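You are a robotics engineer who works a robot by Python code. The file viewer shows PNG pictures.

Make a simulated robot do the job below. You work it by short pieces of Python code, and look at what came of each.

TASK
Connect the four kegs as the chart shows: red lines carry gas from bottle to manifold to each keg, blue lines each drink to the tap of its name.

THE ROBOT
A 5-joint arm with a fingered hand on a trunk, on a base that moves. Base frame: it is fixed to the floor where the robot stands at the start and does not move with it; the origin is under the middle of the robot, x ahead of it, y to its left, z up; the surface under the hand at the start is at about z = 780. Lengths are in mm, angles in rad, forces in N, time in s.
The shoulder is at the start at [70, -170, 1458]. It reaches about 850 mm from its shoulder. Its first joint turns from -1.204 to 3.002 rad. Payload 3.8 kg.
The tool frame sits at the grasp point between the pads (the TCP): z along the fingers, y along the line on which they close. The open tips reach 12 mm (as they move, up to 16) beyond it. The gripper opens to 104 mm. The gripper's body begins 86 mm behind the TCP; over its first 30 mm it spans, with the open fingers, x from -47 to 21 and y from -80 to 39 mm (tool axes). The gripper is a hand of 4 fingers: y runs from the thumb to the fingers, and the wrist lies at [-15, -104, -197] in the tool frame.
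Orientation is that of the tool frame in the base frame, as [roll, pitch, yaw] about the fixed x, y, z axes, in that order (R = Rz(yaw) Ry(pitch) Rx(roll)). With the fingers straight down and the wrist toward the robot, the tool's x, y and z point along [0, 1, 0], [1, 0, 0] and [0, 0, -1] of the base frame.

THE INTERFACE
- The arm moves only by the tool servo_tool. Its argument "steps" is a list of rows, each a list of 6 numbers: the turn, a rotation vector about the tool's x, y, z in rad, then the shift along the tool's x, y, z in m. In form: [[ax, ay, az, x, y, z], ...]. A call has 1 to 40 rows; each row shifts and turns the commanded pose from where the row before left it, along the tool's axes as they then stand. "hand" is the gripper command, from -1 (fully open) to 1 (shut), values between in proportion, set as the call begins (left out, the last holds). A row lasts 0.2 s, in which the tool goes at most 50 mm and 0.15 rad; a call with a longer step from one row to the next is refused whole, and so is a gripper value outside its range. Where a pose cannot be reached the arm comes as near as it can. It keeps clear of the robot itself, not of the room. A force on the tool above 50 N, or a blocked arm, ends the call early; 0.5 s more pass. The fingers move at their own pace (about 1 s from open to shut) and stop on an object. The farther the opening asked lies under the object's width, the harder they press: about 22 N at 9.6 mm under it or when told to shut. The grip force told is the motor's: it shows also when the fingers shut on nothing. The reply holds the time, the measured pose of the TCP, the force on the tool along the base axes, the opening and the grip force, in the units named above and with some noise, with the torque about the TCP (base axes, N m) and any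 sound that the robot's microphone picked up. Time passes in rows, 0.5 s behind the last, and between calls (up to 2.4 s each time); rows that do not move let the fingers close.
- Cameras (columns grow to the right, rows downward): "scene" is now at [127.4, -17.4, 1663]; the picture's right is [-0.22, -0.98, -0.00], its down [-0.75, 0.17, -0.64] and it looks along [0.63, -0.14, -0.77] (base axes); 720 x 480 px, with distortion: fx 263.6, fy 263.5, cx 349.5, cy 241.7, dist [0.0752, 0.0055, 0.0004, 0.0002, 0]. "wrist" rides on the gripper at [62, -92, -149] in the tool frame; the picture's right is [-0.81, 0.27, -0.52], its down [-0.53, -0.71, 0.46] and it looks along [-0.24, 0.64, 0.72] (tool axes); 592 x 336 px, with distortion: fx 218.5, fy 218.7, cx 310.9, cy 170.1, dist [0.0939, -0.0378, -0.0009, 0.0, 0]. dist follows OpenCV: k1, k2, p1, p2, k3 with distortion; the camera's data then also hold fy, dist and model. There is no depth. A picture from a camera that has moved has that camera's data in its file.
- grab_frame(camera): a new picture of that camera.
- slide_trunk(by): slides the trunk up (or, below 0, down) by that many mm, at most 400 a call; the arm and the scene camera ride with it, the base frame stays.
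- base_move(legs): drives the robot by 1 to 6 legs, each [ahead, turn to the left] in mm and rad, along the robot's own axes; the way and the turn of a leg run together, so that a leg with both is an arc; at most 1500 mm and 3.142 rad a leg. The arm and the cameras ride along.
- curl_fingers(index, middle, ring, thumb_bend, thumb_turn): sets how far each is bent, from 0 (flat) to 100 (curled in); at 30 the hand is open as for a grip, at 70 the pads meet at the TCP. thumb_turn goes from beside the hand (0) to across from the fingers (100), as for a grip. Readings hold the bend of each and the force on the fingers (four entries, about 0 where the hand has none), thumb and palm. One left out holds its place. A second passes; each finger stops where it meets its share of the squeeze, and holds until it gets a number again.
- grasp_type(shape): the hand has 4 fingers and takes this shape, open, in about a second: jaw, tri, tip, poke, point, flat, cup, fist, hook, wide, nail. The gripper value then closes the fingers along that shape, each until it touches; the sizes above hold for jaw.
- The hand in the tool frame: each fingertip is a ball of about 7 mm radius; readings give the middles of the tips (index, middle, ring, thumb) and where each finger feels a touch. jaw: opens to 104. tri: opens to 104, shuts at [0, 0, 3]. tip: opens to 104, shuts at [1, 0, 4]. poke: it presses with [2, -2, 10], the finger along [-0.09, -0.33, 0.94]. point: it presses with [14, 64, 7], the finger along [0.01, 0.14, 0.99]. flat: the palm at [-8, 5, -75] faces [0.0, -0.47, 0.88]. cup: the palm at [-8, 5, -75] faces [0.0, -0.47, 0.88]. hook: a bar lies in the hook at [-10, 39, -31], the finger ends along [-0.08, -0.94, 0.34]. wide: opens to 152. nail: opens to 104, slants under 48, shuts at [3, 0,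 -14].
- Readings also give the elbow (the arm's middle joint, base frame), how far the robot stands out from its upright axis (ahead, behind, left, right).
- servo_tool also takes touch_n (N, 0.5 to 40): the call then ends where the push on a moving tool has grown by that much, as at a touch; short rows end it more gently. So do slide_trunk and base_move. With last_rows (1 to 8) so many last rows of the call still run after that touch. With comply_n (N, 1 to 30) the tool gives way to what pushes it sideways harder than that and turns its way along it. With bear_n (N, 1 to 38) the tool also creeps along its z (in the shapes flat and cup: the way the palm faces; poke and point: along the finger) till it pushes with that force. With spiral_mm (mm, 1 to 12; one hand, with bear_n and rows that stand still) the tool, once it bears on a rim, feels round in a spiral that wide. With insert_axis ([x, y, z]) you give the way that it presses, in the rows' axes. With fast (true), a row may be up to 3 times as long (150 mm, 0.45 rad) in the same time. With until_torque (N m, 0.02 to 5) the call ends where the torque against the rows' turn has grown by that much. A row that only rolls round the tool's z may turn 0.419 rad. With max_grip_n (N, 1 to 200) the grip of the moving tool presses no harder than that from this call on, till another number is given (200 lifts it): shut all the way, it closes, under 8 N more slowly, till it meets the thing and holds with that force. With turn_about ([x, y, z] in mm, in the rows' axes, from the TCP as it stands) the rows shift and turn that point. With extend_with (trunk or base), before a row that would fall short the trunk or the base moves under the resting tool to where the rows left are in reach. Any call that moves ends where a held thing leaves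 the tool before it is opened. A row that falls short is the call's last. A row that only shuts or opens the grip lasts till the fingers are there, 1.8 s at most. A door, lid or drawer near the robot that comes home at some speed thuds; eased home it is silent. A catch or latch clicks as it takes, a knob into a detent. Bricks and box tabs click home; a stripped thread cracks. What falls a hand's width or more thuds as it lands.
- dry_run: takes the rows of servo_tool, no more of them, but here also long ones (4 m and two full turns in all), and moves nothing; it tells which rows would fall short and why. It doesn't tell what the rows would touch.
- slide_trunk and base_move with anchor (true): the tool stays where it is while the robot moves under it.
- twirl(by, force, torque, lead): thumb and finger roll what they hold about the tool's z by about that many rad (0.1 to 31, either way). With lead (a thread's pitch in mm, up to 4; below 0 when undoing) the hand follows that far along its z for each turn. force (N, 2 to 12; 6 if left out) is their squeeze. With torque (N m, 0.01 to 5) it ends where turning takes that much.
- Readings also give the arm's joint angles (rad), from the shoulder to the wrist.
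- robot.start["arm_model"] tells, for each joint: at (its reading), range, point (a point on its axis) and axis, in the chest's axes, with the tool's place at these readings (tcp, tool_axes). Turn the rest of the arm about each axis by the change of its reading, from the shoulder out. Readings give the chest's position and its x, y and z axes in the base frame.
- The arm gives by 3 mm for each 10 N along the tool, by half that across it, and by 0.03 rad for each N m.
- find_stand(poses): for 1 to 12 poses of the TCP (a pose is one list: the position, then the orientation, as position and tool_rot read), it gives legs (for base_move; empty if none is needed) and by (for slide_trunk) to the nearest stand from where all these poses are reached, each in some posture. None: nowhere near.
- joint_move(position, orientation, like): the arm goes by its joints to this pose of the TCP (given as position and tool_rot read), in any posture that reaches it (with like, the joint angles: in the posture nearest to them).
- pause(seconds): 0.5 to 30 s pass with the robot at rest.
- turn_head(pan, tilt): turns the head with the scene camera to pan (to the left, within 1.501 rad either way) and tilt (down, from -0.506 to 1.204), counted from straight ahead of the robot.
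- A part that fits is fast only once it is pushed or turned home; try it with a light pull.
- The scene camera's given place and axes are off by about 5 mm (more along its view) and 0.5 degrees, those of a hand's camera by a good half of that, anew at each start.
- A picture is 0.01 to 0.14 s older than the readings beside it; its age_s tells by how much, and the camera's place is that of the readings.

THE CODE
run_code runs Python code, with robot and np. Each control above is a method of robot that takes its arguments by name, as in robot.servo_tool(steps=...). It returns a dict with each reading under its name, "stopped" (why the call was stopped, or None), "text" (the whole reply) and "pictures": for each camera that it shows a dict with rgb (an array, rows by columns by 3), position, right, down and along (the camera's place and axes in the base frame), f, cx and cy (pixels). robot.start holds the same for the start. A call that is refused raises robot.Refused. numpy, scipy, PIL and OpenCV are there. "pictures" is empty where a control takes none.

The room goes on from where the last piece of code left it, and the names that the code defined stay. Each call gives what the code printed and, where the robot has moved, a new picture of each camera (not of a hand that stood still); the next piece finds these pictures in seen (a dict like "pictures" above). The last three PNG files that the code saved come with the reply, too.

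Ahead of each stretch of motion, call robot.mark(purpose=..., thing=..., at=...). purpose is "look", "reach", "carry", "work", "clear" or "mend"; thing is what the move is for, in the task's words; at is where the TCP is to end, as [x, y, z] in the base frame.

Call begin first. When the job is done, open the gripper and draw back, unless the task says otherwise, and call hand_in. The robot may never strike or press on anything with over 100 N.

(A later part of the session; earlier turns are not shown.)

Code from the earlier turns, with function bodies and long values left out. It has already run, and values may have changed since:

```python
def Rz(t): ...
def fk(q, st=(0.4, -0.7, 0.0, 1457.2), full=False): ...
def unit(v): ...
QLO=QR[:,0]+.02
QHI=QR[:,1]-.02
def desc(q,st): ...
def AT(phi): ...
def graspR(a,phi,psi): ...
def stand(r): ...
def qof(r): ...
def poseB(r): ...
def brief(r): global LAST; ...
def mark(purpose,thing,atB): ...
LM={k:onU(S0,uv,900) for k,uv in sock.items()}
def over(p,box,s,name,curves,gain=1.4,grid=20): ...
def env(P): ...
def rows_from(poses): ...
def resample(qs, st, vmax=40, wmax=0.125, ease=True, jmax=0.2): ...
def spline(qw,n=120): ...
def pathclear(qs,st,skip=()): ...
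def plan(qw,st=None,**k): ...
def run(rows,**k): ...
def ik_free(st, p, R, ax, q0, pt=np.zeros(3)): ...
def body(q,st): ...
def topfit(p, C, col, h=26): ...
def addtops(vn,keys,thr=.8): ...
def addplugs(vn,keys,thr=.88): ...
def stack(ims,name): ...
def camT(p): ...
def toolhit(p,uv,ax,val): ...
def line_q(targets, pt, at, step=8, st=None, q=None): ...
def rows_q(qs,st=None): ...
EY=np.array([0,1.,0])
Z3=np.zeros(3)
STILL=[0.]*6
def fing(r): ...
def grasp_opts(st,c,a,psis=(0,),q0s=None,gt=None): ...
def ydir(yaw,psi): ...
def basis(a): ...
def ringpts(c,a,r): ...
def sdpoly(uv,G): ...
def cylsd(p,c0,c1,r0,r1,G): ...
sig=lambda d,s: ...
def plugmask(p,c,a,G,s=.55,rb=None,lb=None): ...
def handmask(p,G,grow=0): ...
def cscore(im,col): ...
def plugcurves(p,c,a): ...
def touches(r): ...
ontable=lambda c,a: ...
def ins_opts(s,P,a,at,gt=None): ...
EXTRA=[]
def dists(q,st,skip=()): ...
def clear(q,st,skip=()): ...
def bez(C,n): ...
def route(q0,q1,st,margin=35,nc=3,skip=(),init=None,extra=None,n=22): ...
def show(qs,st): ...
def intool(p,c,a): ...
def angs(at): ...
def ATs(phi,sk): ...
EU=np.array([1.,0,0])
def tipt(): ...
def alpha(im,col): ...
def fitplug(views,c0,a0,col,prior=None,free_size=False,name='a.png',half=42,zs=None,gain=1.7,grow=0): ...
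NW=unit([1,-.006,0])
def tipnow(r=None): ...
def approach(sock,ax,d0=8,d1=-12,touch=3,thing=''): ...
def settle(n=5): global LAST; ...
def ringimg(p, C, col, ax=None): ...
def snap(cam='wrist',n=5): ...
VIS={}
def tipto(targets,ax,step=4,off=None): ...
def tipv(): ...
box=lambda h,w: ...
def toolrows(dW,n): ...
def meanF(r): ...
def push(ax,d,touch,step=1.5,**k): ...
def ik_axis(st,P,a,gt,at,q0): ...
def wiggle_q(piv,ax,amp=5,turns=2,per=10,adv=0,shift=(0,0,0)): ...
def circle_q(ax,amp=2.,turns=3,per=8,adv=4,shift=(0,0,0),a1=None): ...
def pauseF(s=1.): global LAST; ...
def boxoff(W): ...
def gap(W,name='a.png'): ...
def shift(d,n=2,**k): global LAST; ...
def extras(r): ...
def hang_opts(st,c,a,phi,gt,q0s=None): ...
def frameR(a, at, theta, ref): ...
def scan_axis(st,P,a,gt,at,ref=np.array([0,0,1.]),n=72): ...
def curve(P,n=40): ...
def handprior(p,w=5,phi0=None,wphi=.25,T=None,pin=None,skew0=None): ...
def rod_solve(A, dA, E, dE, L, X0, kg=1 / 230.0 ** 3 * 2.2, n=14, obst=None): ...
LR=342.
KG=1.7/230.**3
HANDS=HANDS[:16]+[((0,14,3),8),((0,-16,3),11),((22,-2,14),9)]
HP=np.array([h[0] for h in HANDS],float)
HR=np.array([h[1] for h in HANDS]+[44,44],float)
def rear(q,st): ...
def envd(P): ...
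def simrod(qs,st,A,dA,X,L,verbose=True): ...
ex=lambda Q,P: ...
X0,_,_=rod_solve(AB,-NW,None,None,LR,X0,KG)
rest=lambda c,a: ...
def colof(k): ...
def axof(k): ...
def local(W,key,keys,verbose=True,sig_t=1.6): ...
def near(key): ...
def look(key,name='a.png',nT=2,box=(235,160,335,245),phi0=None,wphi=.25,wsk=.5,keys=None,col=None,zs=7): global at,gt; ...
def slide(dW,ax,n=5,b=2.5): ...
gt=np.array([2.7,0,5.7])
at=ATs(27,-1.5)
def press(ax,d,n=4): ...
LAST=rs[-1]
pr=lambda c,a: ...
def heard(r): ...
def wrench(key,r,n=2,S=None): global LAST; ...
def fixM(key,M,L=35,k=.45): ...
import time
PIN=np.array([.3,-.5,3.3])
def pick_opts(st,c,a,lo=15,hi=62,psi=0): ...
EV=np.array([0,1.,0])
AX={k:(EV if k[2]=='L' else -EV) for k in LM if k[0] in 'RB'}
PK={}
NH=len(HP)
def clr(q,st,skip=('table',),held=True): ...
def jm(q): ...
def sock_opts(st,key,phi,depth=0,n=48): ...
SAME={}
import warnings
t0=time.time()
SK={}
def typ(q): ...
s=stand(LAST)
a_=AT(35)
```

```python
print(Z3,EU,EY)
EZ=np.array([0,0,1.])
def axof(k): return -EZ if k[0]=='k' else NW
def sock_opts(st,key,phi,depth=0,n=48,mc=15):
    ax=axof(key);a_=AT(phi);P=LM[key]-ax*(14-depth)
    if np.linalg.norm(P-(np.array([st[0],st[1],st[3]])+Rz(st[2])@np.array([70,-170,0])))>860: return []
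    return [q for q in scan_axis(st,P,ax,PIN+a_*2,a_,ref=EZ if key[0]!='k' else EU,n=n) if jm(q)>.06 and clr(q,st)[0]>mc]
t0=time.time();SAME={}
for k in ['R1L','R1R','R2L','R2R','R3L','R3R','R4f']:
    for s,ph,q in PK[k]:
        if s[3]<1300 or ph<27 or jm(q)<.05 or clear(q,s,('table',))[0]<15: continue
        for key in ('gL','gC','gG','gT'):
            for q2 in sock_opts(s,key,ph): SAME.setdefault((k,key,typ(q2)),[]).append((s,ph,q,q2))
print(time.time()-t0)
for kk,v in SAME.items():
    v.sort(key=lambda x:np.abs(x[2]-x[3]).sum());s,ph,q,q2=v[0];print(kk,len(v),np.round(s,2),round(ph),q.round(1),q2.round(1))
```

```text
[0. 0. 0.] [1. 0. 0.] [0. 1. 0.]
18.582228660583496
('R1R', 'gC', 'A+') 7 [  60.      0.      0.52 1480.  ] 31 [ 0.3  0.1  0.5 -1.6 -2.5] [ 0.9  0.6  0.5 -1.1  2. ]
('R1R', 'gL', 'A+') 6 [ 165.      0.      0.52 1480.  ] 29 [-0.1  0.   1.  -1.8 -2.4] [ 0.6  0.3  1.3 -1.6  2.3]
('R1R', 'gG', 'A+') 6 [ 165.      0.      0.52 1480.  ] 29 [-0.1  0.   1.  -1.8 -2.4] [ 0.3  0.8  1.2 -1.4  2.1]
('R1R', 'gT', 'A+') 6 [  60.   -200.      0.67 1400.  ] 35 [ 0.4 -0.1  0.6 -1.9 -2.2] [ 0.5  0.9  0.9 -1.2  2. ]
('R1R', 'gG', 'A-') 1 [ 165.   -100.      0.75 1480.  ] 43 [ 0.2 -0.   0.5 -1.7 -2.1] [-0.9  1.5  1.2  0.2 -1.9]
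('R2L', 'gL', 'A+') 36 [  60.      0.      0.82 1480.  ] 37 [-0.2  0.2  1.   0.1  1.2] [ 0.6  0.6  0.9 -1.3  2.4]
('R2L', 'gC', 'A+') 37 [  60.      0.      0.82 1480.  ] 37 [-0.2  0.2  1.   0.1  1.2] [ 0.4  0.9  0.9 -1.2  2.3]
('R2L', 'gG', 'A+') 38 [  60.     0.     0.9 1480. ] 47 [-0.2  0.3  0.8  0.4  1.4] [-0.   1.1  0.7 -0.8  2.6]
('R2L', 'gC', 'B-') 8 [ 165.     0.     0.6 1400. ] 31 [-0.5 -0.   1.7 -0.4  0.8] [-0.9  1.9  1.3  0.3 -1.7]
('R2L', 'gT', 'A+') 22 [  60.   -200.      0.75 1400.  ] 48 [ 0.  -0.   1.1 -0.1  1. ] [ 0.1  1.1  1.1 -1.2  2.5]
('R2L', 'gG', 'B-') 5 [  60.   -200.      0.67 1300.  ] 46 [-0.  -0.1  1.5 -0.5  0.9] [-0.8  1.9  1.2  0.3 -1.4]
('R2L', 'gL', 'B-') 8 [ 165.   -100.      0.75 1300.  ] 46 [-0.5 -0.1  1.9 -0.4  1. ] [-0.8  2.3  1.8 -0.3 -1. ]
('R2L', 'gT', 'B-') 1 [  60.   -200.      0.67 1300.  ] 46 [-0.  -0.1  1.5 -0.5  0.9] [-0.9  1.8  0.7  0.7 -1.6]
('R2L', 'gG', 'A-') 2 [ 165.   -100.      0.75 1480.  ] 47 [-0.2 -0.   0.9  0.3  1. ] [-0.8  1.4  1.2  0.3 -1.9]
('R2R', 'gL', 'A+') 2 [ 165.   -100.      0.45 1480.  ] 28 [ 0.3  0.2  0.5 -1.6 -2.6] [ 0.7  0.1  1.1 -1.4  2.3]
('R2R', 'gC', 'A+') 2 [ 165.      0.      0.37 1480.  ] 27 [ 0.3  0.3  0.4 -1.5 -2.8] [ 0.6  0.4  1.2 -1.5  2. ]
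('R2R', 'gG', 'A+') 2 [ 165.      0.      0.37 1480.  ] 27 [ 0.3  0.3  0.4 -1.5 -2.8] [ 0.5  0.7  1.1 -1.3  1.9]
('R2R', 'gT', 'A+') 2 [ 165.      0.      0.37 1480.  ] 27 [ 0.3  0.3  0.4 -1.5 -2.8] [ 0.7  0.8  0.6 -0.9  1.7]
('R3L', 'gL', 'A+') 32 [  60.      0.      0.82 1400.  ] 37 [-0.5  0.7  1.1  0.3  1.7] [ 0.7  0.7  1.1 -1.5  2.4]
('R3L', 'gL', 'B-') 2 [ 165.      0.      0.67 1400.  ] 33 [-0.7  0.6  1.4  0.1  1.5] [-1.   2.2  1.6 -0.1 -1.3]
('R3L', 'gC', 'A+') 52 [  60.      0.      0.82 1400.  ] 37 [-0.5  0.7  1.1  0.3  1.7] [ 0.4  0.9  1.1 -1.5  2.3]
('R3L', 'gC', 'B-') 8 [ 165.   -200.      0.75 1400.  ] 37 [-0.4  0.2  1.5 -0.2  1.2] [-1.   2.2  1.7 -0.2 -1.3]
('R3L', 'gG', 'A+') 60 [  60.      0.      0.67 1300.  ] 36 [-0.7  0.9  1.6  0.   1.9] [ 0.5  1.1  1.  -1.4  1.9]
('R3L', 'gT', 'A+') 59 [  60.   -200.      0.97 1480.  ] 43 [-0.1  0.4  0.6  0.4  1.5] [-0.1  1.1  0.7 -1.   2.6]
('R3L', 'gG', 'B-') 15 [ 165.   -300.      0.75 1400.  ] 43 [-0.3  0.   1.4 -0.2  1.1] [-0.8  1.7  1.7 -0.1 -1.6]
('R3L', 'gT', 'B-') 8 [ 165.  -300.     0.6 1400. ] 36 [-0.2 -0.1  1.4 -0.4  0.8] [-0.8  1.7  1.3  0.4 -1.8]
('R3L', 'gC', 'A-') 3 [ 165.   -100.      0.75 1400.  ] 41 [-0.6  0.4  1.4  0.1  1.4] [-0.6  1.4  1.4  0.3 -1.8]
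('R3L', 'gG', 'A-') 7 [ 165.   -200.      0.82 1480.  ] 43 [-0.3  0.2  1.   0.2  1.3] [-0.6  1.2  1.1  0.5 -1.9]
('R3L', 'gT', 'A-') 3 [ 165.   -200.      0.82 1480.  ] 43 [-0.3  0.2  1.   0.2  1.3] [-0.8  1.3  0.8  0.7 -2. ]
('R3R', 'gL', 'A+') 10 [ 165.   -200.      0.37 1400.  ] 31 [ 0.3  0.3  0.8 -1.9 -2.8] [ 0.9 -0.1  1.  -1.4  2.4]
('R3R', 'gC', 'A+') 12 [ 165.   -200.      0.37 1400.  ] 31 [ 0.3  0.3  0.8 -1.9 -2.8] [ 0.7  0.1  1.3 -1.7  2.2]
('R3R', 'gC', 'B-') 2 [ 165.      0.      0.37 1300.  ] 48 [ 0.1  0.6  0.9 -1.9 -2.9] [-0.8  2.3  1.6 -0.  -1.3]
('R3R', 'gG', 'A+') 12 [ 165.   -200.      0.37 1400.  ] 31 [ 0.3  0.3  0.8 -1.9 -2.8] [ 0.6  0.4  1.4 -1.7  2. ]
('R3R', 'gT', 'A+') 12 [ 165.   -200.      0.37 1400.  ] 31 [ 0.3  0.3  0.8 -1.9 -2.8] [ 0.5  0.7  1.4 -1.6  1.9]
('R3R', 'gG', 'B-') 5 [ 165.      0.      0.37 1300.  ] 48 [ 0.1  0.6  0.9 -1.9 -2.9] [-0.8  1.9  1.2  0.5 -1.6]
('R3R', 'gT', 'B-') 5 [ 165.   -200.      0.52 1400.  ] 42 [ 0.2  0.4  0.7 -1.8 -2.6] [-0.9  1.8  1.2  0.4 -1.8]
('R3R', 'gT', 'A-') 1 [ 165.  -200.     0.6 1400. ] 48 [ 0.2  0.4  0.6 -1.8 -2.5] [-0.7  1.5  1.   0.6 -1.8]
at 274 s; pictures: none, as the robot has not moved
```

```python
for k in ('R1L','B1L'):
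    for s,ph,q in PK[k]: print(k,np.round(s,2),round(ph),q.round(2),clear(q,s,('table',)))
v=sorted(PK['R4f'],key=lambda x:-clear(x[2],x[0],('table',))[0])
for s,ph,q in v[:6]: print('R4f',np.round(s,2),round(ph),q.round(2),clear(q,s,('table',)))
for key in ('kLg','kTg'):
  for s in [(165,0,.6,1400),(165,0,.6,1480),(60,0,.82,1400),(165,-200,.6,1400),(165,-200,.6,1300),(165,-350,.6,1400)]:
    for q in sock_opts(s,key,35,mc=0): print(key,s,desc(q,s),clr(q,s))
```

```text
R1L [  60.      0.      0.67 1300.  ] 45 [-0.41 -0.28  1.82 -0.42  0.75] (-39, 'self', 4)
R1L [  60.      0.      0.52 1400.  ] 39 [-0.25 -0.32  1.36 -0.23  0.54] (-60, 'self', 4)
R1L [  60.     0.     0.6 1400. ] 42 [-0.27 -0.25  1.36 -0.16  0.69] (-41, 'self', 5)
R1L [  60.      0.      0.67 1400.  ] 45 [-0.28 -0.19  1.35 -0.08  0.84] (-19, 'self', 5)
R1L [  60.      0.      0.37 1480.  ] 36 [ 0.01 -0.31  0.7   0.14  0.51] (-24, 'self', 3)
R1L [  60.      0.      0.45 1480.  ] 38 [-0.02 -0.28  0.76  0.13  0.57] (-23, 'self', 3)
R1L [  60.      0.      0.52 1480.  ] 40 [-0.03 -0.22  0.76  0.2   0.7 ] (-26, 'self', 4)
R1L [  60.     0.     0.6 1480. ] 43 [-0.06 -0.19  0.81  0.19  0.77] (-21, 'self', 4)
R1L [  60.      0.      0.67 1480.  ] 46 [-0.07 -0.15  0.78  0.29  0.89] (-3, 'self', 4)
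R1L [ 165.      0.      0.52 1480.  ] 40 [-0.23 -0.33  0.84  0.31  0.58] (-72, 'self', 5)
R1L [ 165.     0.     0.6 1480. ] 44 [-0.25 -0.31  0.88  0.31  0.64] (-73, 'self', 5)
B1L [  60.     0.     0.6 1300. ] 47 [-0.18 -0.33  1.61 -0.46  0.67] (-56, 'self', 4)
B1L [  60.      0.      0.45 1400.  ] 42 [-0.01 -0.35  1.06 -0.14  0.56] (-34, 'self', 2)
B1L [  60.      0.      0.52 1400.  ] 44 [-0.03 -0.31  1.11 -0.15  0.63] (-33, 'self', 3)
B1L [  60.     0.     0.6 1400. ] 46 [-0.05 -0.24  1.12 -0.09  0.77] (-21, 'self', 4)
B1L [  60.   -100.      1.72 1200.  ] 28 [-0.63  0.98  2.21 -1.48  2.57] (24, 'lwall', 27)
B1L [ 165.      0.      0.52 1480.  ] 47 [ 0.07 -0.32  0.43  0.46  0.68] (-27, 'self', 2)
R4f [ 165.   -300.      0.97 1300.  ] 45 [-0.76  0.97  1.17 -0.92 -2.91] (10, 'kegT', 23)
R4f [ 165.   -300.      1.57 1300.  ] 44 [ 2.83  2.51  0.68 -0.25  0.28] (10, 'kegT', 23)
R4f [  60.   -300.      1.05 1300.  ] 45 [-0.15  0.91  0.29 -0.44  2.93] (9, 'kegT', 23)
R4f [ 165.   -200.      1.57 1200.  ] 47 [ 2.52  2.52  0.62 -0.44  0.46] (9, 'kegT', 23)
R4f [ 165.   -300.      1.05 1300.  ] 46 [-0.85  0.96  1.14 -0.89 -2.79] (9, 'kegT', 23)
R4f [ 165.   -300.      1.12 1300.  ] 47 [-0.93  0.95  1.11 -0.85 -2.69] (9, 'kegT', 23)
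kLg (165, 0, 0.6, 1400) q[-0.02  0.39  1.88 -0.81 -0.72] y[0.34 0.94 0.  ] z[ 0.77 -0.28 -0.57] wr[ 630.  -18. 1134.] el[ 412. -195. 1086.] cam[ 630.   -5. 1043.] (30, 'kegL', 18)
kLg (165, 0, 0.6, 1480) q[-0.04  0.33  1.63 -0.52 -0.79] y[ 0.3   0.95 -0.  ] z[ 0.78 -0.25 -0.57] wr[ 632.  -26. 1134.] el[ 395. -183. 1158.] cam[ 632.  -13. 1043.] (29, 'kegL', 18)
kLg (60, 0, 0.82, 1400) q[ 0.    0.75  1.59 -0.7  -0.3 ] y[ 0.41  0.91 -0.  ] z[ 0.75 -0.34 -0.57] wr[ 627.   -5. 1134.] el[ 421. -201. 1152.] cam[ 628.    9. 1043.] (30, 'kegL', 18)
kLg (165, -200, 0.6, 1400) q[ 0.29 -0.04  1.56 -0.76 -1.21] y[0.11 0.99 0.  ] z[ 0.81 -0.09 -0.57] wr[ 646.  -60. 1134.] el[ 415. -219. 1083.] cam[ 642.  -47. 1043.] (27, 'kegL', 22)
kLg (165, -200, 0.6, 1300) q[ 0.39 -0.04  1.79 -1.08 -1.21] y[0.11 0.99 0.  ] z[ 0.81 -0.09 -0.57] wr[ 646.  -61. 1134.] el[ 439. -201.  997.] cam[ 643.  -48. 1043.] (27, 'kegL', 22)
kLg (165, -350, 0.6, 1400) q[ 0.58 -0.21  1.07 -0.57 -1.37] y[-0.06  1.    0.  ] z[ 0.82  0.05 -0.57] wr[ 663.  -88. 1134.] el[ 449. -275. 1138.] cam[ 658.  -76. 1043.] (25, 'kegL', 22)
kTg (165, 0, 0.6, 1400) q[-0.56  1.27  1.43 -0.98  0.82] y[0.99 0.11 0.  ] z[ 0.09 -0.81 -0.57] wr[ 700. -313. 1134.] el[ 478. -384. 1298.] cam[ 712. -307. 1043.] (28, 'kegT', 18)
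kTg (165, 0, 0.6, 1400) q[-0.31  1.13  1.35 -1.15  0.64] y[ 1.   -0.08 -0.  ] z[-0.06 -0.82 -0.57] wr[ 729. -293. 1134.] el[ 479. -362. 1253.] cam[ 741. -289. 1043.] (28, 'kegT', 18)
kTg (165, 0, 0.6, 1400) q[-0.49  1.19  0.54  1.07  0.  ] y[0.1  0.99 0.  ] z[ 0.81 -0.08 -0.57] wr[ 655. -543. 1134.] el[ 469. -379. 1275.] cam[ 652. -530. 1043.] (28, 'kegT', 22)
kTg (165, 0, 0.6, 1480) q[-0.36  1.02  0.58  0.75 -0.06] y[0.37 0.93 0.  ] z[ 0.76 -0.3  -0.57] wr[ 638. -495. 1134.] el[ 453. -359. 1304.] cam[ 638. -482. 1043.] (30, 'kegT', 18)
kTg (60, 0, 0.82, 1400) q[-0.6   1.27  0.92 -0.49  0.88] y[0.96 0.28 0.  ] z[ 0.23 -0.79 -0.57] wr[ 677. -336. 1134.] el[ 446. -310. 1299.] cam[ 687. -328. 1043.] (29, 'kegT', 18)
kTg (60, 0, 0.82, 1400) q[ 0.03  1.09  0.62 -0.8   0.46] y[ 0.99 -0.11  0.  ] z[-0.09 -0.81 -0.57] wr[ 734. -290. 1134.] el[ 475. -245. 1244.] cam[ 747. -287. 1043.] (29, 'kegT', 18)
kTg (165, -200, 0.6, 1400) q[-0.63  1.3   1.15  0.83 -0.11] y[-0.3   0.95  0.  ] z[ 0.78  0.24 -0.57] wr[ 703. -601. 1134.] el[ 479. -587. 1310.] cam[ 695. -591. 1043.] (23, 'kegT', 22)
kTg (165, -200, 0.6, 1300) q[-0.2   1.14  1.97 -1.49  0.39] y[0.96 0.29 0.  ] z[ 0.24 -0.78 -0.57] wr[ 676. -337. 1134.] el[ 493. -554. 1154.] cam[ 687. -329. 1043.] (29, 'kegT', 18)
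kTg (165, -350, 0.6, 1400) q[-0.32  0.88  1.88 -0.57 -0.2 ] y[0.37 0.93 0.  ] z[ 0.76 -0.3  -0.57] wr[ 638. -496. 1134.] el[ 434. -689. 1186.] cam[ 638. -482. 1043.] (30, 'kegT', 18)
at 274 s; pictures: none, as the robot has not moved
```

```python
def plan_stand(k,key,post,U0,V0,hs,zs,c=None,a=None,lo=28,hi=50,pr=True):
    out=[]
    for z in zs:
        for h in hs:
            s=(U0,V0,h,z)
            for ph,q in pick_opts(s,LM[k] if c is None else c,AX[k] if a is None else a,lo,hi):
                c1=clear(q,s,('table',))
                if jm(q)<.03 or c1[0]<8: continue
                for q2 in sock_opts(s,key,ph):
                    if typ(q2)!='A+': continue
                    out.append((s,ph,q,q2))
                    if pr: print(np.round(s,2),round(ph),q.round(2),c1[:2],'|',q2.round(2),round(jm(q2),2),clr(q2,s)[:2],fk(q2,s)[1][:,1].round(2))
    return out
st=stand(LAST);o=plan_stand('R2L','gL','kLg',st[0],st[1],np.arange(.55,.9,.05),(1400,1440,1475))
```

```text
[ 165.56  -18.38    0.55 1400.  ] 31 [-0.41 -0.08  1.62 -0.39  0.68] (23, 'self') | [ 0.63  0.35  1.45 -1.77  2.27] 0.22 (18, 'gasbar') [-0.01 -0.84 -0.54]
[ 165.56  -18.38    0.6  1400.  ] 33 [-0.44 -0.03  1.6  -0.3   0.81] (42, 'self') | [ 0.59  0.41  1.5  -1.78  2.32] 0.21 (19, 'gasbar') [-0.01 -0.86 -0.51]
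[ 165.56  -18.38    0.65 1400.  ] 35 [-0.46  0.    1.62 -0.29  0.87] (52, 'self') | [ 0.53  0.47  1.55 -1.78  2.39] 0.21 (20, 'gasbar') [-0.01 -0.87 -0.49]
[ 165.56  -18.38    0.7  1400.  ] 38 [-0.48  0.05  1.59 -0.19  0.99] (63, 'self') | [ 0.46  0.54  1.6  -1.77  2.48] 0.22 (22, 'gasbar') [-0.01 -0.88 -0.47]
[ 165.56  -18.38    0.75 1400.  ] 43 [-0.5   0.09  1.55 -0.09  1.11] (67, 'self') | [ 0.37  0.6   1.66 -1.74  2.6 ] 0.24 (25, 'gasbar') [-0.01 -0.88 -0.47]
[ 165.56  -18.38    0.55 1440.  ] 31 [-0.35 -0.07  1.42 -0.25  0.7 ] (25, 'self') | [ 0.59  0.34  1.39 -1.66  2.29] 0.33 (18, 'gasbar') [-0.01 -0.84 -0.55]
[ 165.56  -18.38    0.6  1440.  ] 33 [-0.37 -0.02  1.4  -0.16  0.82] (43, 'self') | [ 0.54  0.4   1.44 -1.67  2.35] 0.32 (19, 'gasbar') [-0.01 -0.85 -0.52]
[ 165.56  -18.38    0.65 1440.  ] 35 [-0.39  0.    1.41 -0.15  0.87] (52, 'self') | [ 0.48  0.46  1.49 -1.67  2.42] 0.32 (20, 'gasbar') [-0.01 -0.87 -0.5 ]
[ 165.56  -18.38    0.7  1440.  ] 38 [-0.41  0.04  1.38 -0.05  0.99] (63, 'self') | [ 0.41  0.52  1.54 -1.66  2.51] 0.33 (22, 'gasbar') [-0.01 -0.87 -0.49]
[ 165.56  -18.38    0.75 1440.  ] 43 [-0.42  0.08  1.33  0.05  1.09] (67, 'self') | [ 0.33  0.58  1.59 -1.63  2.63] 0.35 (24, 'gasbar') [-0.01 -0.88 -0.48]
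[ 165.56  -18.38    0.55 1475.  ] 31 [-0.28 -0.06  1.22 -0.11  0.71] (26, 'self') | [ 0.55  0.33  1.32 -1.56  2.31] 0.43 (18, 'gasbar') [-0.   -0.83 -0.56]
[ 165.56  -18.38    0.6  1475.  ] 33 [-0.29 -0.02  1.19 -0.03  0.82] (43, 'self') | [ 0.5   0.38  1.37 -1.56  2.37] 0.42 (19, 'gasbar') [-0.01 -0.85 -0.53]
[ 165.56  -18.38    0.65 1475.  ] 35 [-0.32  0.    1.2  -0.02  0.87] (52, 'self') | [ 0.44  0.44  1.42 -1.56  2.45] 0.42 (20, 'gasbar') [-0.01 -0.86 -0.52]
[ 165.56  -18.38    0.7  1475.  ] 38 [-0.33  0.04  1.16  0.08  0.98] (63, 'self') | [ 0.38  0.5   1.47 -1.55  2.54] 0.43 (22, 'gasbar') [-0.01 -0.86 -0.5 ]
[ 165.56  -18.38    0.75 1475.  ] 42 [-0.34  0.07  1.11  0.19  1.08] (67, 'self') | [ 0.3   0.56  1.52 -1.53  2.66] 0.32 (24, 'gasbar') [-0.01 -0.86 -0.5 ]
[ 165.56  -18.38    0.8  1475.  ] 48 [-0.34  0.09  1.04  0.31  1.18] (72, 'self') | [ 0.2   0.62  1.57 -1.48  2.83] 0.15 (27, 'gasbar') [-0.01 -0.85 -0.53]
at 274 s; pictures: none, as the robot has not moved
```

```python
print(KG,LR,np.shape(X0)); print(HANDS)
```

```text
1.397221993917975e-07 342.0 (15, 3)
[((-15, -104, -197), 44), ((-15, -78, -162), 42), ((-13, -52, -128), 36), ((-12, -28, -98), 34), ((-26, -5, -80), 22), ((2, -5, -80), 22), ((-30, 22, -58), 16), ((6, 22, -58), 16), ((-12, 22, -58), 16), ((6, 32, -30), 11), ((-11, 32, -30), 11), ((-30, 20, -30), 14), ((0, -45, -62), 17), ((0, -34, -30), 11), ((62, -92, -149), 22), ((30, -92, -160), 12), ((0, 14, 3), 8), ((0, -16, 3), 11), ((22, -2, 14), 9)]
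at 274 s; pictures: none, as the robot has not moved
```

```python
HOSE={}
def hose_between(k1,k2,L,via):
    A=LM[k1]-axof(k1)*33;E=LM[k2]-axof(k2)*33
    X=curve([A,A-axof(k1)*25]+list(via)+[E-axof(k2)*25,E],15)
    X=rod_solve(A,-axof(k1),E,axof(k2),L,X,KG,14,envd)[0]
    return np.vstack([LM[k1]-axof(k1)*8,LM[k1]-axof(k1)*20,X,LM[k2]-axof(k2)*20,LM[k2]-axof(k2)*8])
HOSE['R5']=hose_between('bot','gasin',342,[(740,180,1040)]);print(HOSE['R5'].round().tolist())
def setextra(keys=None): 
    EXTRA[:]=[(curve(HOSE[k],45),4) for k in (HOSE if keys is None else keys)]
setextra()
st=stand(LAST);sP=(st[0],st[1],.70,st[3])
(ph,qP),=[o for o in pick_opts(sP,LM['R2L'],EV,28,50)]
def pregrasp(qP,s,back=70):
    p,R=fk(qP,s);d=unit(-R[:,2]+EZ*.6);return ik_axis(s,p+R@PIN+d*back,R[:,1],PIN,EY,qP)[0]
qpre=pregrasp(qP,sP,65);print(ph,qP,qpre,fk(qpre,st)[0],fk(qpre,sP)[0])
P,R=poseB(LAST);t,aa=tipnow();away=unit(-R[:,2]+NW*(NW@R[:,2]))
q1=line_q([(t+away*14-NW*2,aa),(t+away*34-NW*14,aa)],tipt(),at,12)
q2=route(q1[-1],qpre,st,margin=40)
qs=np.vstack([q1[:-1],resample(q2,st,vmax=42,wmax=.135,jmax=.16)]);show(qs,st);print([clear(q,st)[:2] for q in qs[::3]])
rows=[STILL]+rows_q(qs);print(robot.dry_run(steps=rows)['text'][:200])
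Sc=snap('scene');over(Sc,(300,190,420,290),8,'b.png',[HOSE['R5']],1.5,20);
```

```text
[[873.0, 258.0, 1091.0], [861.0, 258.0, 1091.0], [848.0, 258.0, 1091.0], [824.0, 257.0, 1090.0], [800.0, 253.0, 1089.0], [777.0, 244.0, 1086.0], [758.0, 229.0, 1083.0], [744.0, 209.0, 1081.0], [738.0, 186.0, 1078.0], [741.0, 162.0, 1076.0], [752.0, 140.0, 1076.0], [770.0, 123.0, 1076.0], [791.0, 112.0, 1077.0], [815.0, 105.0, 1079.0], [839.0, 102.0, 1081.0], [863.0, 102.0, 1082.0], [888.0, 102.0, 1083.0], [901.0, 102.0, 1083.0], [913.0, 102.0, 1083.0]]
38.49104603335946 [-0.49   0.051  1.611 -0.208  0.995] [-0.619  0.142  1.883 -0.346  1.091] [512.825 116.802 849.083] [529.362  62.337 849.083]
38 rows (-7, 'x0', 27, 0) [[884, 97, 1085], [882, 84, 1090], [869, 65, 1097], [861, 53, 1087], [838, 48, 1074], [809, 53, 1063], [780, 63, 1053], [753, 72, 1044], [730, 78, 1033], [710, 83, 1021], [691, 86, 1006], [674, 87, 989], [656, 89, 971], [637, 90, 952], [618, 92, 932], [597, 95, 913], [575, 99, 893], [551, 105, 875], [526, 112, 857], [513, 117, 849]]
[(-7, 'x0'), (10, 'gasbar'), (25, 'gasbar'), (36, 'kegL'), (40, 'kegL'), (50, 'x0'), (63, 'x0'), (78, 'x0'), (95, 'kegL'), (112, 'kegL'), (112, 'table'), (85, 'table'), (62, 'table')]
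every row is in reach
fingertips at the last pose, as now bent (base frame): [[528.0, 56.0, 846.0], [518.0, 12.0, 884.0], [515.0, -6.0, 879.0], [512.0, 52.0, 844.0]]
at 274 s; pictures: scene, wrist, b.png
```

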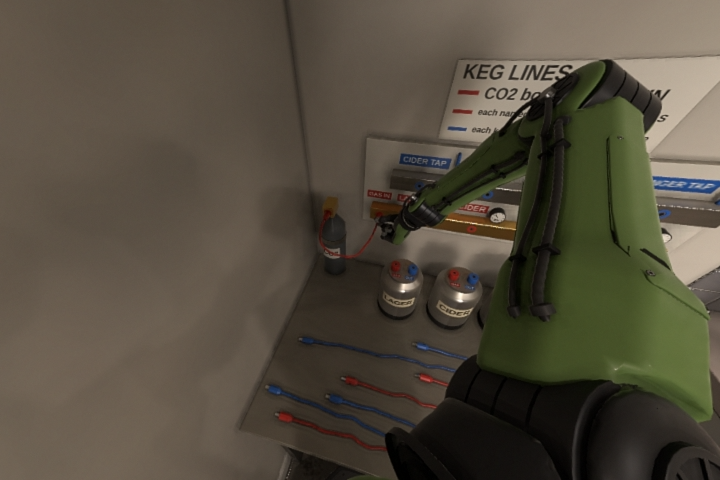

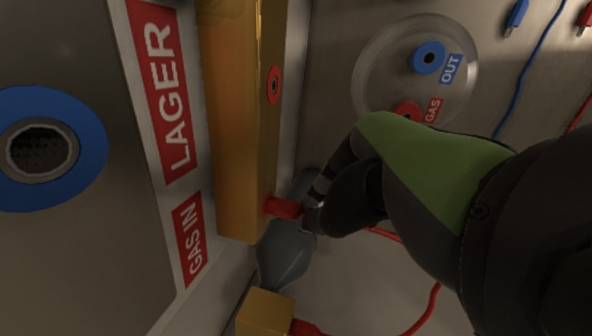

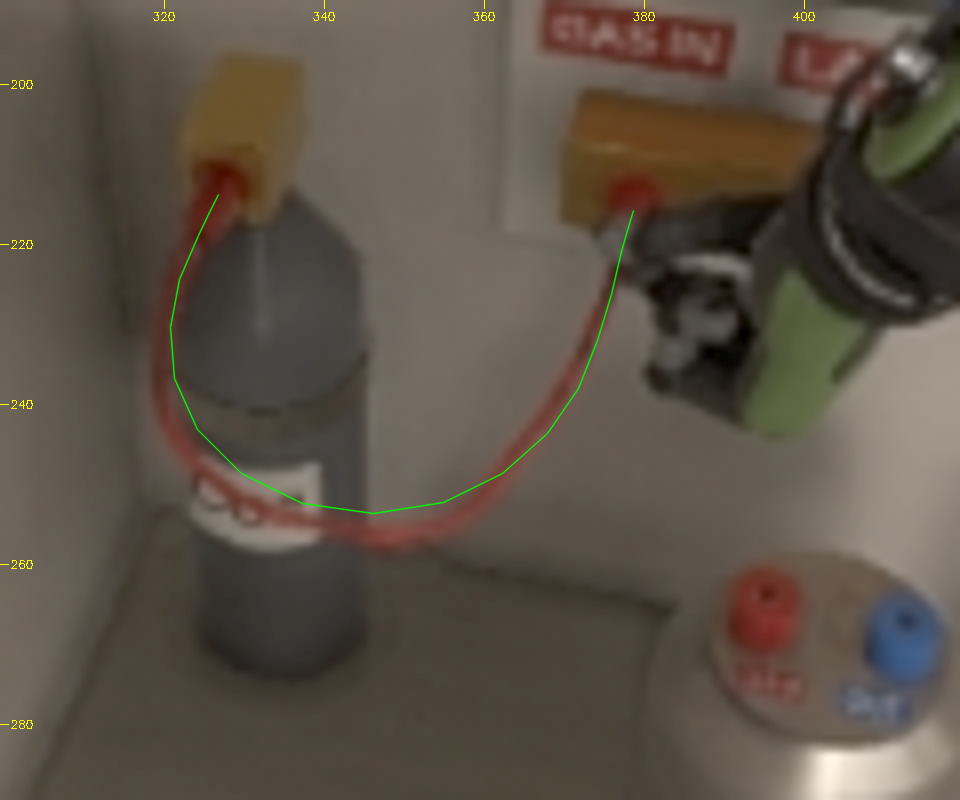

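```python
mark('clear','red line at GAS IN',fk(qs[4],st)[0])
r=robot.servo_tool(steps=rows[:6],hand=0.3);brief(r)
mark('reach','red line for the LAGER gas',fk(qpre,sP)[0])
r=run(rows[6:]);W0=snap()
r=robot.base_move(legs=[[0,sP[2]-stand(LAST)[2]]]);brief(r)
W=snap();S=snap('scene')
c,a=fitplug([W],LM['R2L'],EV,'r',ontable,half=36,grow=-3);print(c,a,fitplug.cost)
c2,a2=fitplug([W0],LM['R2L'],EV,'r',ontable,half=36,grow=-3,name=None);print(c2,a2,fitplug.cost)
```

```text
t=276.8 stop=None P=[ 864.4   60.5 1091.8] F=[ 0.4  0.1 -0.1] T=[-0.01 -0.    0.  ] w=36.3 gf=0.1 q=[-0.752  1.737  1.744 -0.084 -1.525] st=[ 164.529  -17.401    0.853 1394.3  ]
    ["joints allow a turn about the tool's z of: [0.0, 0.0]"]
t=283.8 stop=None P=[510.3 118.2 849.8] F=[ 0.8  0.5 -0.6] T=[-0.02  0.01  0.01] w=36.3 gf=0.1 q=[-0.621  0.136  1.881 -0.342  1.087] st=[ 164.257  -17.637    0.853 1396.4  ]
    ["joints allow a turn about the tool's z of: [0.0, 0.0]"]
t=285.1 stop=None P=[525.9  63.4 849.8] F=[ 0.2 -0.3  0.3] T=[-0.01 -0.    0.02] w=36.3 gf=0.0 q=[-0.623  0.136  1.883 -0.34   1.084] st=[ 164.381  -17.823    0.702 1396.4  ]
[526.37   96.655 787.994] [ 0.013  1.    -0.   ] 1.4880221036937686
[527.042  94.127 788.   ] [0. 1. 0.] 8.921829405039718e-08
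at 285 s; pictures: scene, wrist, a.png
```

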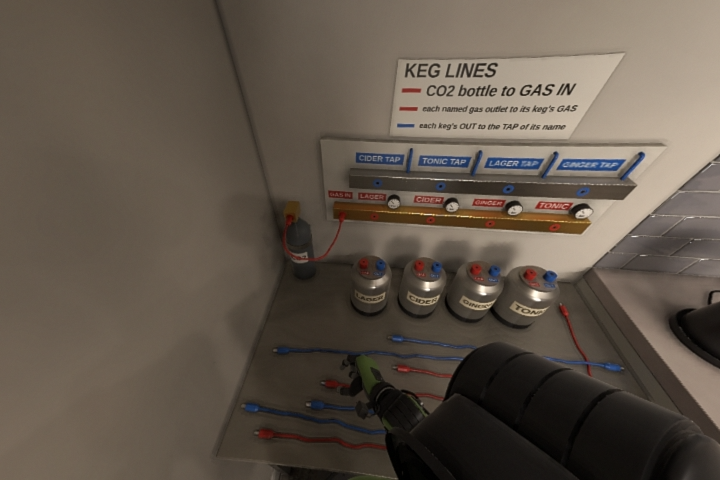

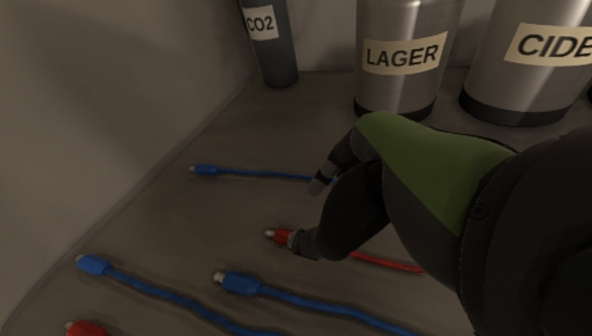

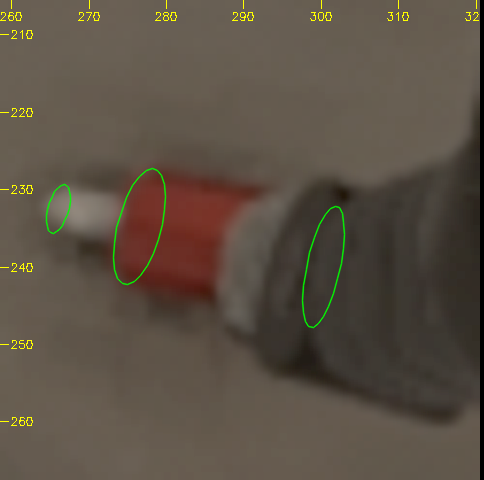

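```python
def descend(c,a,back=2.5,hand=None,touch=2.5):
    st=stand(LAST);y=graspR(a,30,0)[:,1];g=c-a*back;g[2]=788
    P,R=poseB(LAST);p0=P+R@PIN;mid=g+EZ*11
    qs=line_q([(mid+(p0-mid)*.35*[.6,.6,1],y),(mid,y)],PIN,EY,16)
    k={} if hand is None else dict(hand=hand)
    r=run(rows_q(qs),**k)
    qs=line_q([(g-EZ*5,y)],PIN,EY,2.5);r=run(rows_q(qs),touch_n=touch);P,R=poseB(LAST)
    print('   pinch point',(P+R@PIN).round(1),'tips',[(P+R@np.array(LAST['fingertips'][i])).round(1) for i in(0,3)],angs(R.T@a),'y',R[:,1].round(3));fing(r)
    return r
cP,aP=c,a
r=descend(cP,aP)
W=snap();c,a=fitplug([W],cP,aP,'r',ontable,half=36,grow=-3);g,t=intool(W,c,a);print(c,a,g,angs(t),'offset',(g[2]-3.5)*t[0]-(g[0]-.3)*t[2])
```

```text
t=286.5 stop=None P=[526.5  94.2 800.6] F=[-0.1  0.2 -0.4] T=[-0.01  0.02  0.01] w=36.3 gf=0.1 q=[-0.503  0.045  1.658 -0.246  0.993] st=[ 164.43   -17.414    0.702 1396.4  ]
    ["joints allow a turn about the tool's z of: [0.0, 0.0]"]
t=288.3 stop=stopped in row 7: the force on the tool changed by as much as was asked; the commanded pose now lies on the row's line, as far along as the tool got P=[525.2  90.  792.7] F=[-0.2 -0.6  1.4] T=[0.02 0.04 0.02] w=36.9 gf=0.0 q=[-0.496  0.047  1.618 -0.209  1.   ] st=[ 164.269  -17.737    0.702 1396.3  ]
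    ['touch: [-, -, -, [-5.0, -28.6, 12.3]]', "joints allow a turn about the tool's z of: [0.0, 0.0]", "stopped in row 7: the force on the tool changed by as much as was asked; the commanded pose now lies on the row's line, as far along as the tool got"]
   pinch point [524.8  92.4 790.4] tips [array([550.9,  91.3, 789.5]), array([498.9,  93. , 791. ])] phi 40.0 skew 0.0 y [ 1.    -0.012  0.   ]
   tips [[-0.9, 25.7, 3.5], [-8.2, -3.3, -46.9], [-24.5, -6.5, -54.9], [0.9, -26.4, 3.0]] forces [0.0, 0.0, 0.0, 0.0, 1.0, 0.1] bend [55.0, 93.0, 95.0, 56.0, 100.0]
[525.254  95.93  788.025] [ 0.016  1.    -0.   ] [ 0.414 -0.254  5.611] phi 40.0 skew 0.2 offset 1.5432654033060436
at 288 s; pictures: scene, wrist, a.png
```

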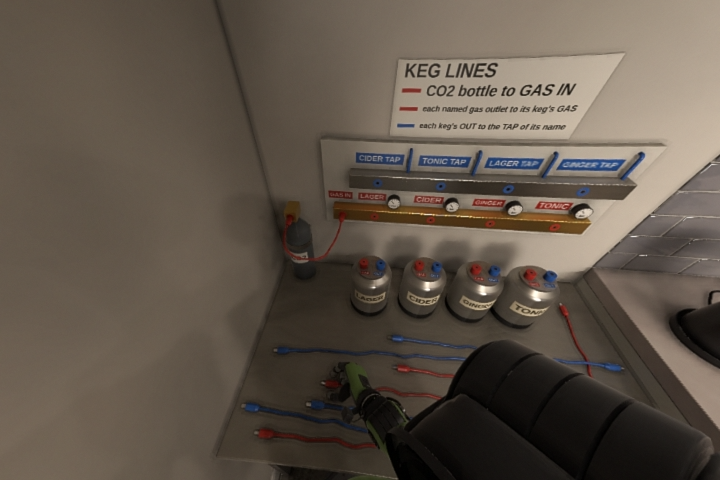

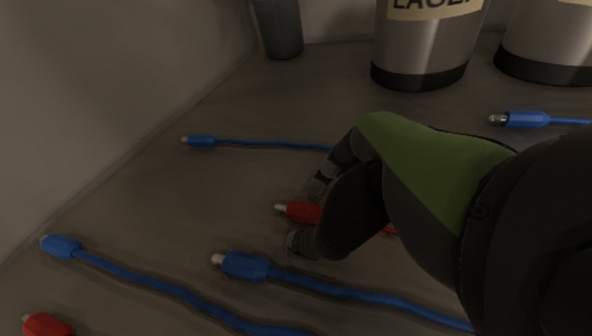

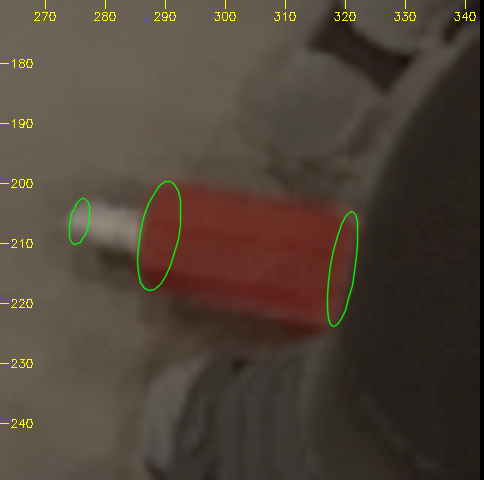

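```python
def pinch(down=1.2,n=8):
    rows=[]
    if down:
        P,R=poseB(LAST);rows=rows_q(line_q([(P+R@PIN-EZ*down,R[:,1])],PIN,EY,5))
    r=robot.servo_tool(steps=rows+[STILL]*n,hand=1.0);brief(r);fing(r);return r
def inhand(col,phi0=None,wphi=.4,name='a.png'):
    global gt,at
    T=settle(2)[0];W=snap();P,R=W['pose'];hp=handprior(W,T=T,phi0=phi0,wphi=wphi)
    tp=np.array(LAST['fingertips']);ln=tp[0]-tp[3]
    if T[0] is not None and T[3] is not None: ln=ln+(T[0]-T[3])*1.5
    ln=unit(ln);pr=lambda c,a:hp(c,a)+[np.degrees((R.T@a)@ln)*.5]
    c,a=fitplug([W],P+R@gt,R@at,col,pr,half=32,name=name,grow=-3);gt,at=intool(W,c,a)
    print('   in hand',gt.round(1),angs(at),'offset',round((gt[2]-3.3)*at[0]-(gt[0]-.3)*at[2],1),'T',T[0],T[3],'world',c.round(1),a.round(2),LAST['finger forces']);VIS['W']=W
gt,at=g,t
r=pinch();inhand('r',40)
```

```text
t=290.5 stop=None P=[527.5  90.7 790.3] F=[-0.1  0.4  1.7] T=[0.01 0.03 0.01] w=13.9 gf=9.9 q=[-0.494  0.047  1.613 -0.206  1.002] st=[ 164.17   -17.749    0.702 1396.4  ]
    ['mean force: [-0.22, 0.01, 2.34]', 'touch: [[1.3, 9.0, 4.1], -, -, [-0.3, -7.9, 3.8]]', "joints allow a turn about the tool's z of: [0.0, 0.0]"]
   tips [[1.2, 13.0, 4.0], [-7.6, -3.6, -54.6], [-24.9, -6.1, -62.7], [1.3, -11.8, 2.0]] forces [8.4, 0.0, 0.0, 0.0, 9.8, 0.0] bend [65.0, 98.0, 100.0, 65.0, 100.0]
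   in hand [0.5 0.6 5.7] phi 40.1 skew -1.1 offset 1.7 T [-0.15  9.35  3.6 ] [ 0.95 -7.2   2.75] world [527.6  94.5 786.2] [-0.    1.   -0.01] [9.9, 0.0, 0.1, 0.0, 9.1, 0.0]
at 291 s; pictures: scene, wrist, a.png
```

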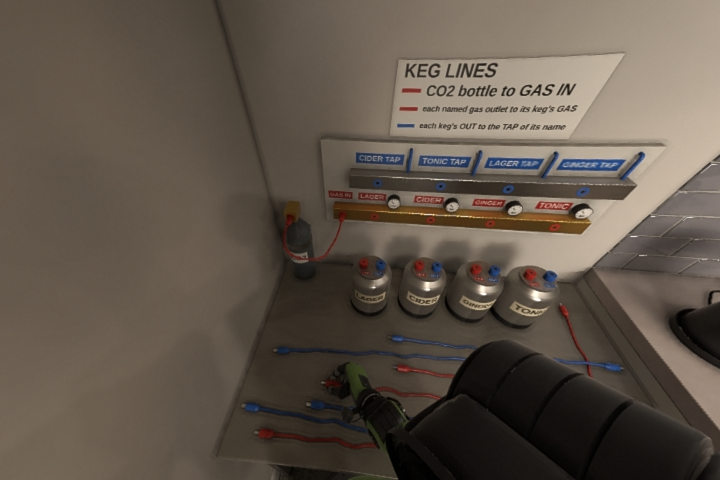

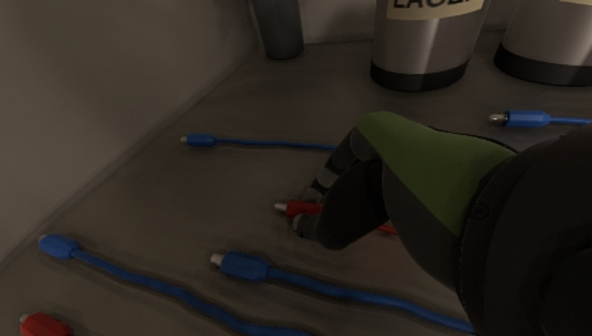

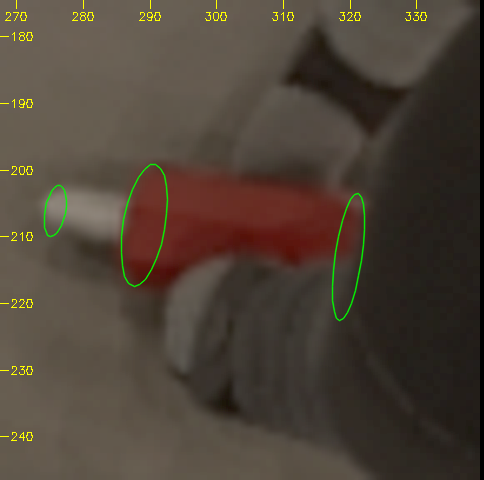

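```python
mark('carry','red line to the LAGER gas outlet',LM['gL']-NW*50)
P,R=poseB(LAST);rows=rows_q(line_q([(P+R@PIN+EZ*5,R[:,1])],PIN,EY,3))
r=robot.servo_tool(steps=rows+[STILL]*4,hand=1.0,max_grip_n=200);brief(r);fing(r);inhand('r',40)
```

```text
t=292.7 stop=None P=[527.5  91.7 795.1] F=[ 0.2 -0.5 -0.4] T=[ 0.   -0.03  0.  ] w=14.7 gf=9.9 q=[-0.497  0.049  1.63  -0.222  1.002] st=[ 164.369  -17.724    0.702 1396.4  ]
    ['mean force: [0.14, -0.2, -0.37]', 'touch: [[0.9, 8.8, 2.9], -, -, [1.2, -7.1, 1.7]]', "joints allow a turn about the tool's z of: [0.0, 0.0]"]
   tips [[1.2, 13.0, 4.0], [-7.6, -1.3, -58.9], [-24.8, -4.5, -66.7], [1.3, -11.8, 2.0]] forces [8.3, 0.1, 0.1, 0.1, 8.3, 0.0] bend [65.0, 100.0, 100.0, 65.0, 100.0]
   in hand [0.5 0.4 5.5] phi 39.0 skew -2.0 offset 1.5 T [0.6  8.4  3.55] [ 0.9  -7.05  1.5 ] world [528.4  95.6 792.5] [-0.02  1.    0.02] [8.2, 0.0, 0.0, 0.0, 8.4, 0.0]
at 294 s; pictures: scene, wrist, a.png
```

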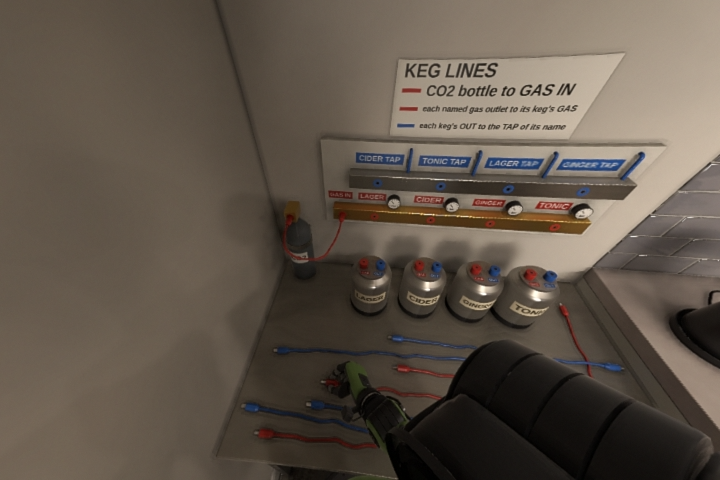

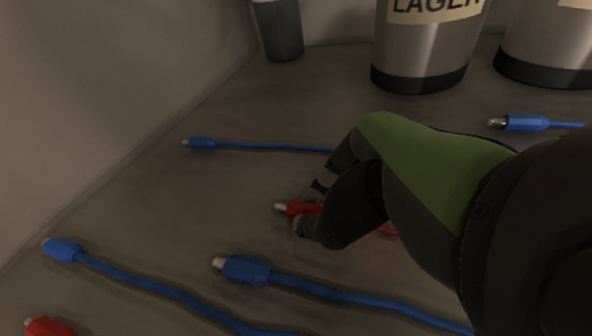

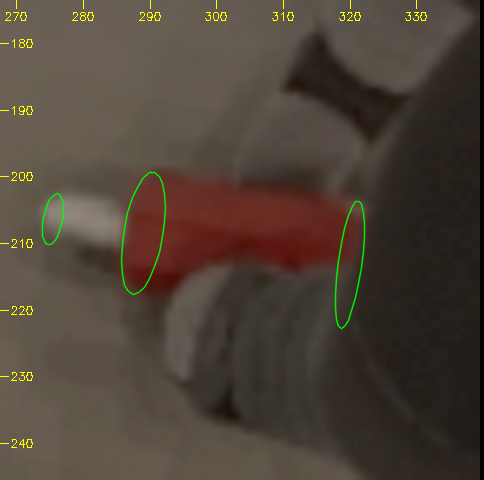

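```python
r=robot.servo_tool(steps=[STILL]*3,hand=0.92);brief(r);fing(r)
if r['gripper_force']<15:
    r=robot.curl_fingers(index=75,thumb_bend=75);brief(r);fing(r)
```

```text
t=294.5 stop=None P=[527.5  91.8 795.1] F=[-0.3  0.5 -0.1] T=[-0.   -0.04  0.03] w=14.7 gf=9.1 q=[-0.497  0.049  1.63  -0.222  1.002] st=[ 164.455  -17.612    0.702 1396.4  ]
    ['mean force: [0.28, -0.07, -0.51]', 'touch: [[0.9, 9.3, 2.4], -, -, [0.8, -7.4, 2.8]]', "joints allow a turn about the tool's z of: [0.0, 0.0]"]
   tips [[1.2, 13.0, 4.0], [-7.6, -1.3, -58.9], [-24.8, -4.5, -66.7], [1.3, -11.8, 2.0]] forces [8.4, 0.1, 0.0, 0.0, 8.3, 0.1] bend [65.0, 100.0, 100.0, 65.0, 100.0]
t=295.4 stop=None P=[527.5  91.8 795.1] F=[ 0.1 -0.4  0.2] T=[-0.01 -0.01  0.05] w=10.4 gf=9.2 q=[-0.497  0.049  1.63  -0.222  1.002] st=[ 164.455  -17.612    0.702 1396.4  ]
    ['mean force: [0.02, -0.17, -0.05]', 'touch: [[3.2, 10.3, 3.8], -, -, [1.1, -6.1, 3.5]]']
   tips [[4.2, 14.0, 3.8], [-7.6, -1.3, -58.9], [-24.8, -4.5, -66.7], [1.5, -10.7, 3.8]] forces [9.3, 0.0, 0.1, 0.1, 9.3, 0.0] bend [64.0, 100.0, 100.0, 69.0, 100.0]
at 295 s; pictures: scene, wrist
```

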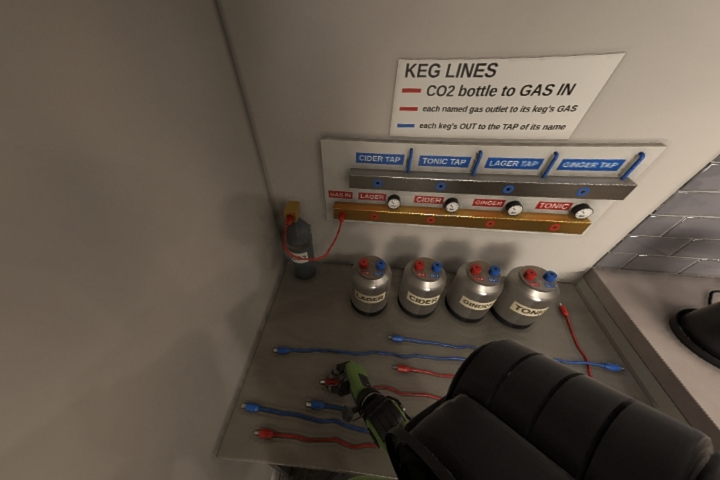

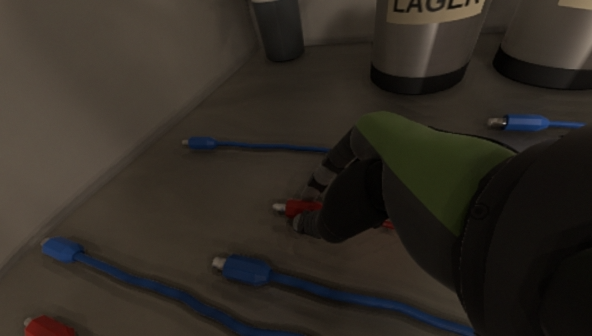

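```python
r=robot.servo_tool(steps=[STILL]*5,hand=1.0);brief(r);fing(r);inhand('r',39)
```

```text
t=296.8 stop=None P=[527.5  91.8 795.1] F=[0.4 0.1 0.2] T=[0.02 0.   0.01] w=9.1 gf=10.1 q=[-0.497  0.049  1.63  -0.222  1.002] st=[ 164.468  -17.711    0.702 1396.4  ]
    ['mean force: [-0.01, 0.03, -0.05]', 'touch: [[0.4, 11.4, 4.0], -, -, [0.2, -5.0, 2.3]]', "joints allow a turn about the tool's z of: [0.0, 0.0]"]
   tips [[2.0, 14.3, 3.6], [-7.5, -3.3, -58.7], [-24.8, -4.5, -66.7], [-1.7, -9.8, 3.1]] forces [9.6, 0.0, 0.1, 0.0, 9.7, 0.1] bend [63.0, 100.0, 100.0, 69.0, 100.0]
   in hand [0.1 2.7 6.4] phi 39.1 skew -5.7 offset 2.5 T [ 0.7  11.05  3.9 ] [ 0.05 -4.95  2.9 ] world [530.7  95.7 791.4] [-0.09  1.    0.01] [9.6, 0.1, 0.0, 0.0, 9.7, 0.0]
at 298 s; pictures: scene, wrist, a.png
```

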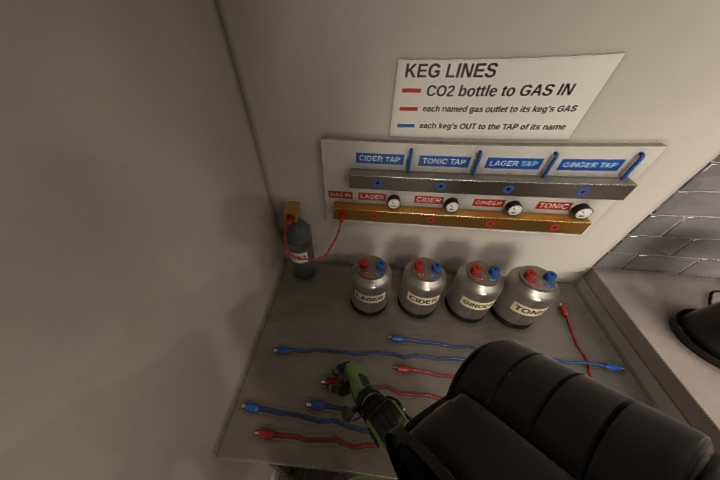

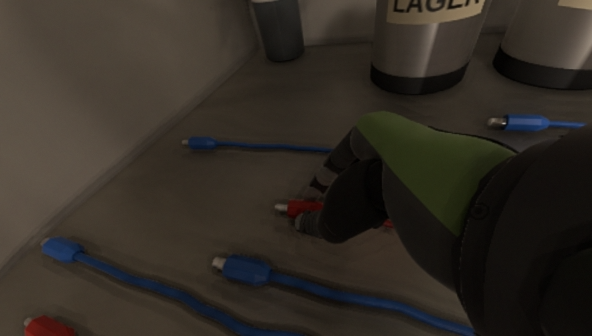

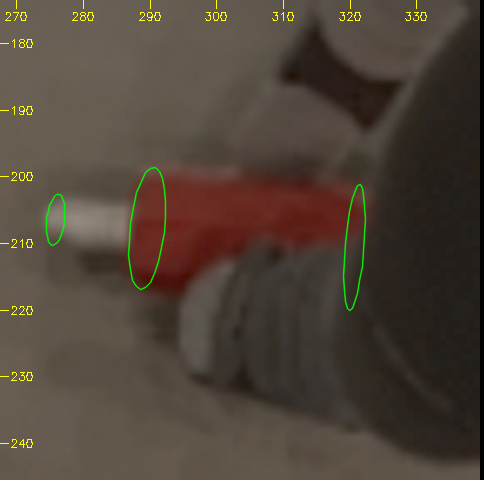

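```python
st=stand(LAST);KEY='gL'
def goal(key,short,kind='A+',st=None):
    st=st or stand(LAST);ax=axof(key)
    o=[q for q in scan_axis(st,LM[key]-ax*short,ax,tipt(),at,ref=EZ if key[0]!='k' else EU) if kind is None or typ(q)==kind]
    return min(o,key=lambda q:np.abs(q-qof(LAST)).sum())
qA=goal('gL',22);print(desc(qA,st))
liftx=lambda z0,k=.6:(lambda Q,P:np.maximum(0,np.minimum(z0,P[0,2]+np.linalg.norm(P[:,:2]-P[0,:2],axis=1)*2.2)-P[:,2])*k)
qd=route(qof(LAST),qA,st,margin=40,extra=liftx(1070),skip=('table',));qs=resample(qd,st,vmax=32,wmax=.12,jmax=.14);show(qs,st)
print([clear(q,st,('table',))[:2] for q in qs[::3]])
rows=rows_q(qs);print(robot.dry_run(steps=rows)['text'][:100])
```

```text
q[ 0.44  0.52  1.71 -1.93  2.57] y[-0.1  -0.87 -0.49] z[ 0.63  0.32 -0.71] wr[ 743.   36. 1271.] el[ 552. -132. 1142.] cam[ 831.   11. 1270.]
22 rows (2, 'table', 26, 0) [[527, 92, 795], [547, 98, 840], [572, 106, 898], [596, 111, 957], [622, 114, 1014], [658, 105, 1060], [699, 82, 1076], [736, 55, 1077], [769, 30, 1074], [803, 12, 1073], [843, 4, 1080], [867, 4, 1088]]
[(62, 'self'), (74, 'self'), (88, 'self'), (90, 'x0'), (42, 'x0'), (45, 'x0'), (64, 'x0'), (26, 'gasbar')]
every row is in reach
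fingertips at the last pose, as now bent (base frame): [[861.0, -118.0, 1079.0
at 298 s; pictures: scene, wrist
```

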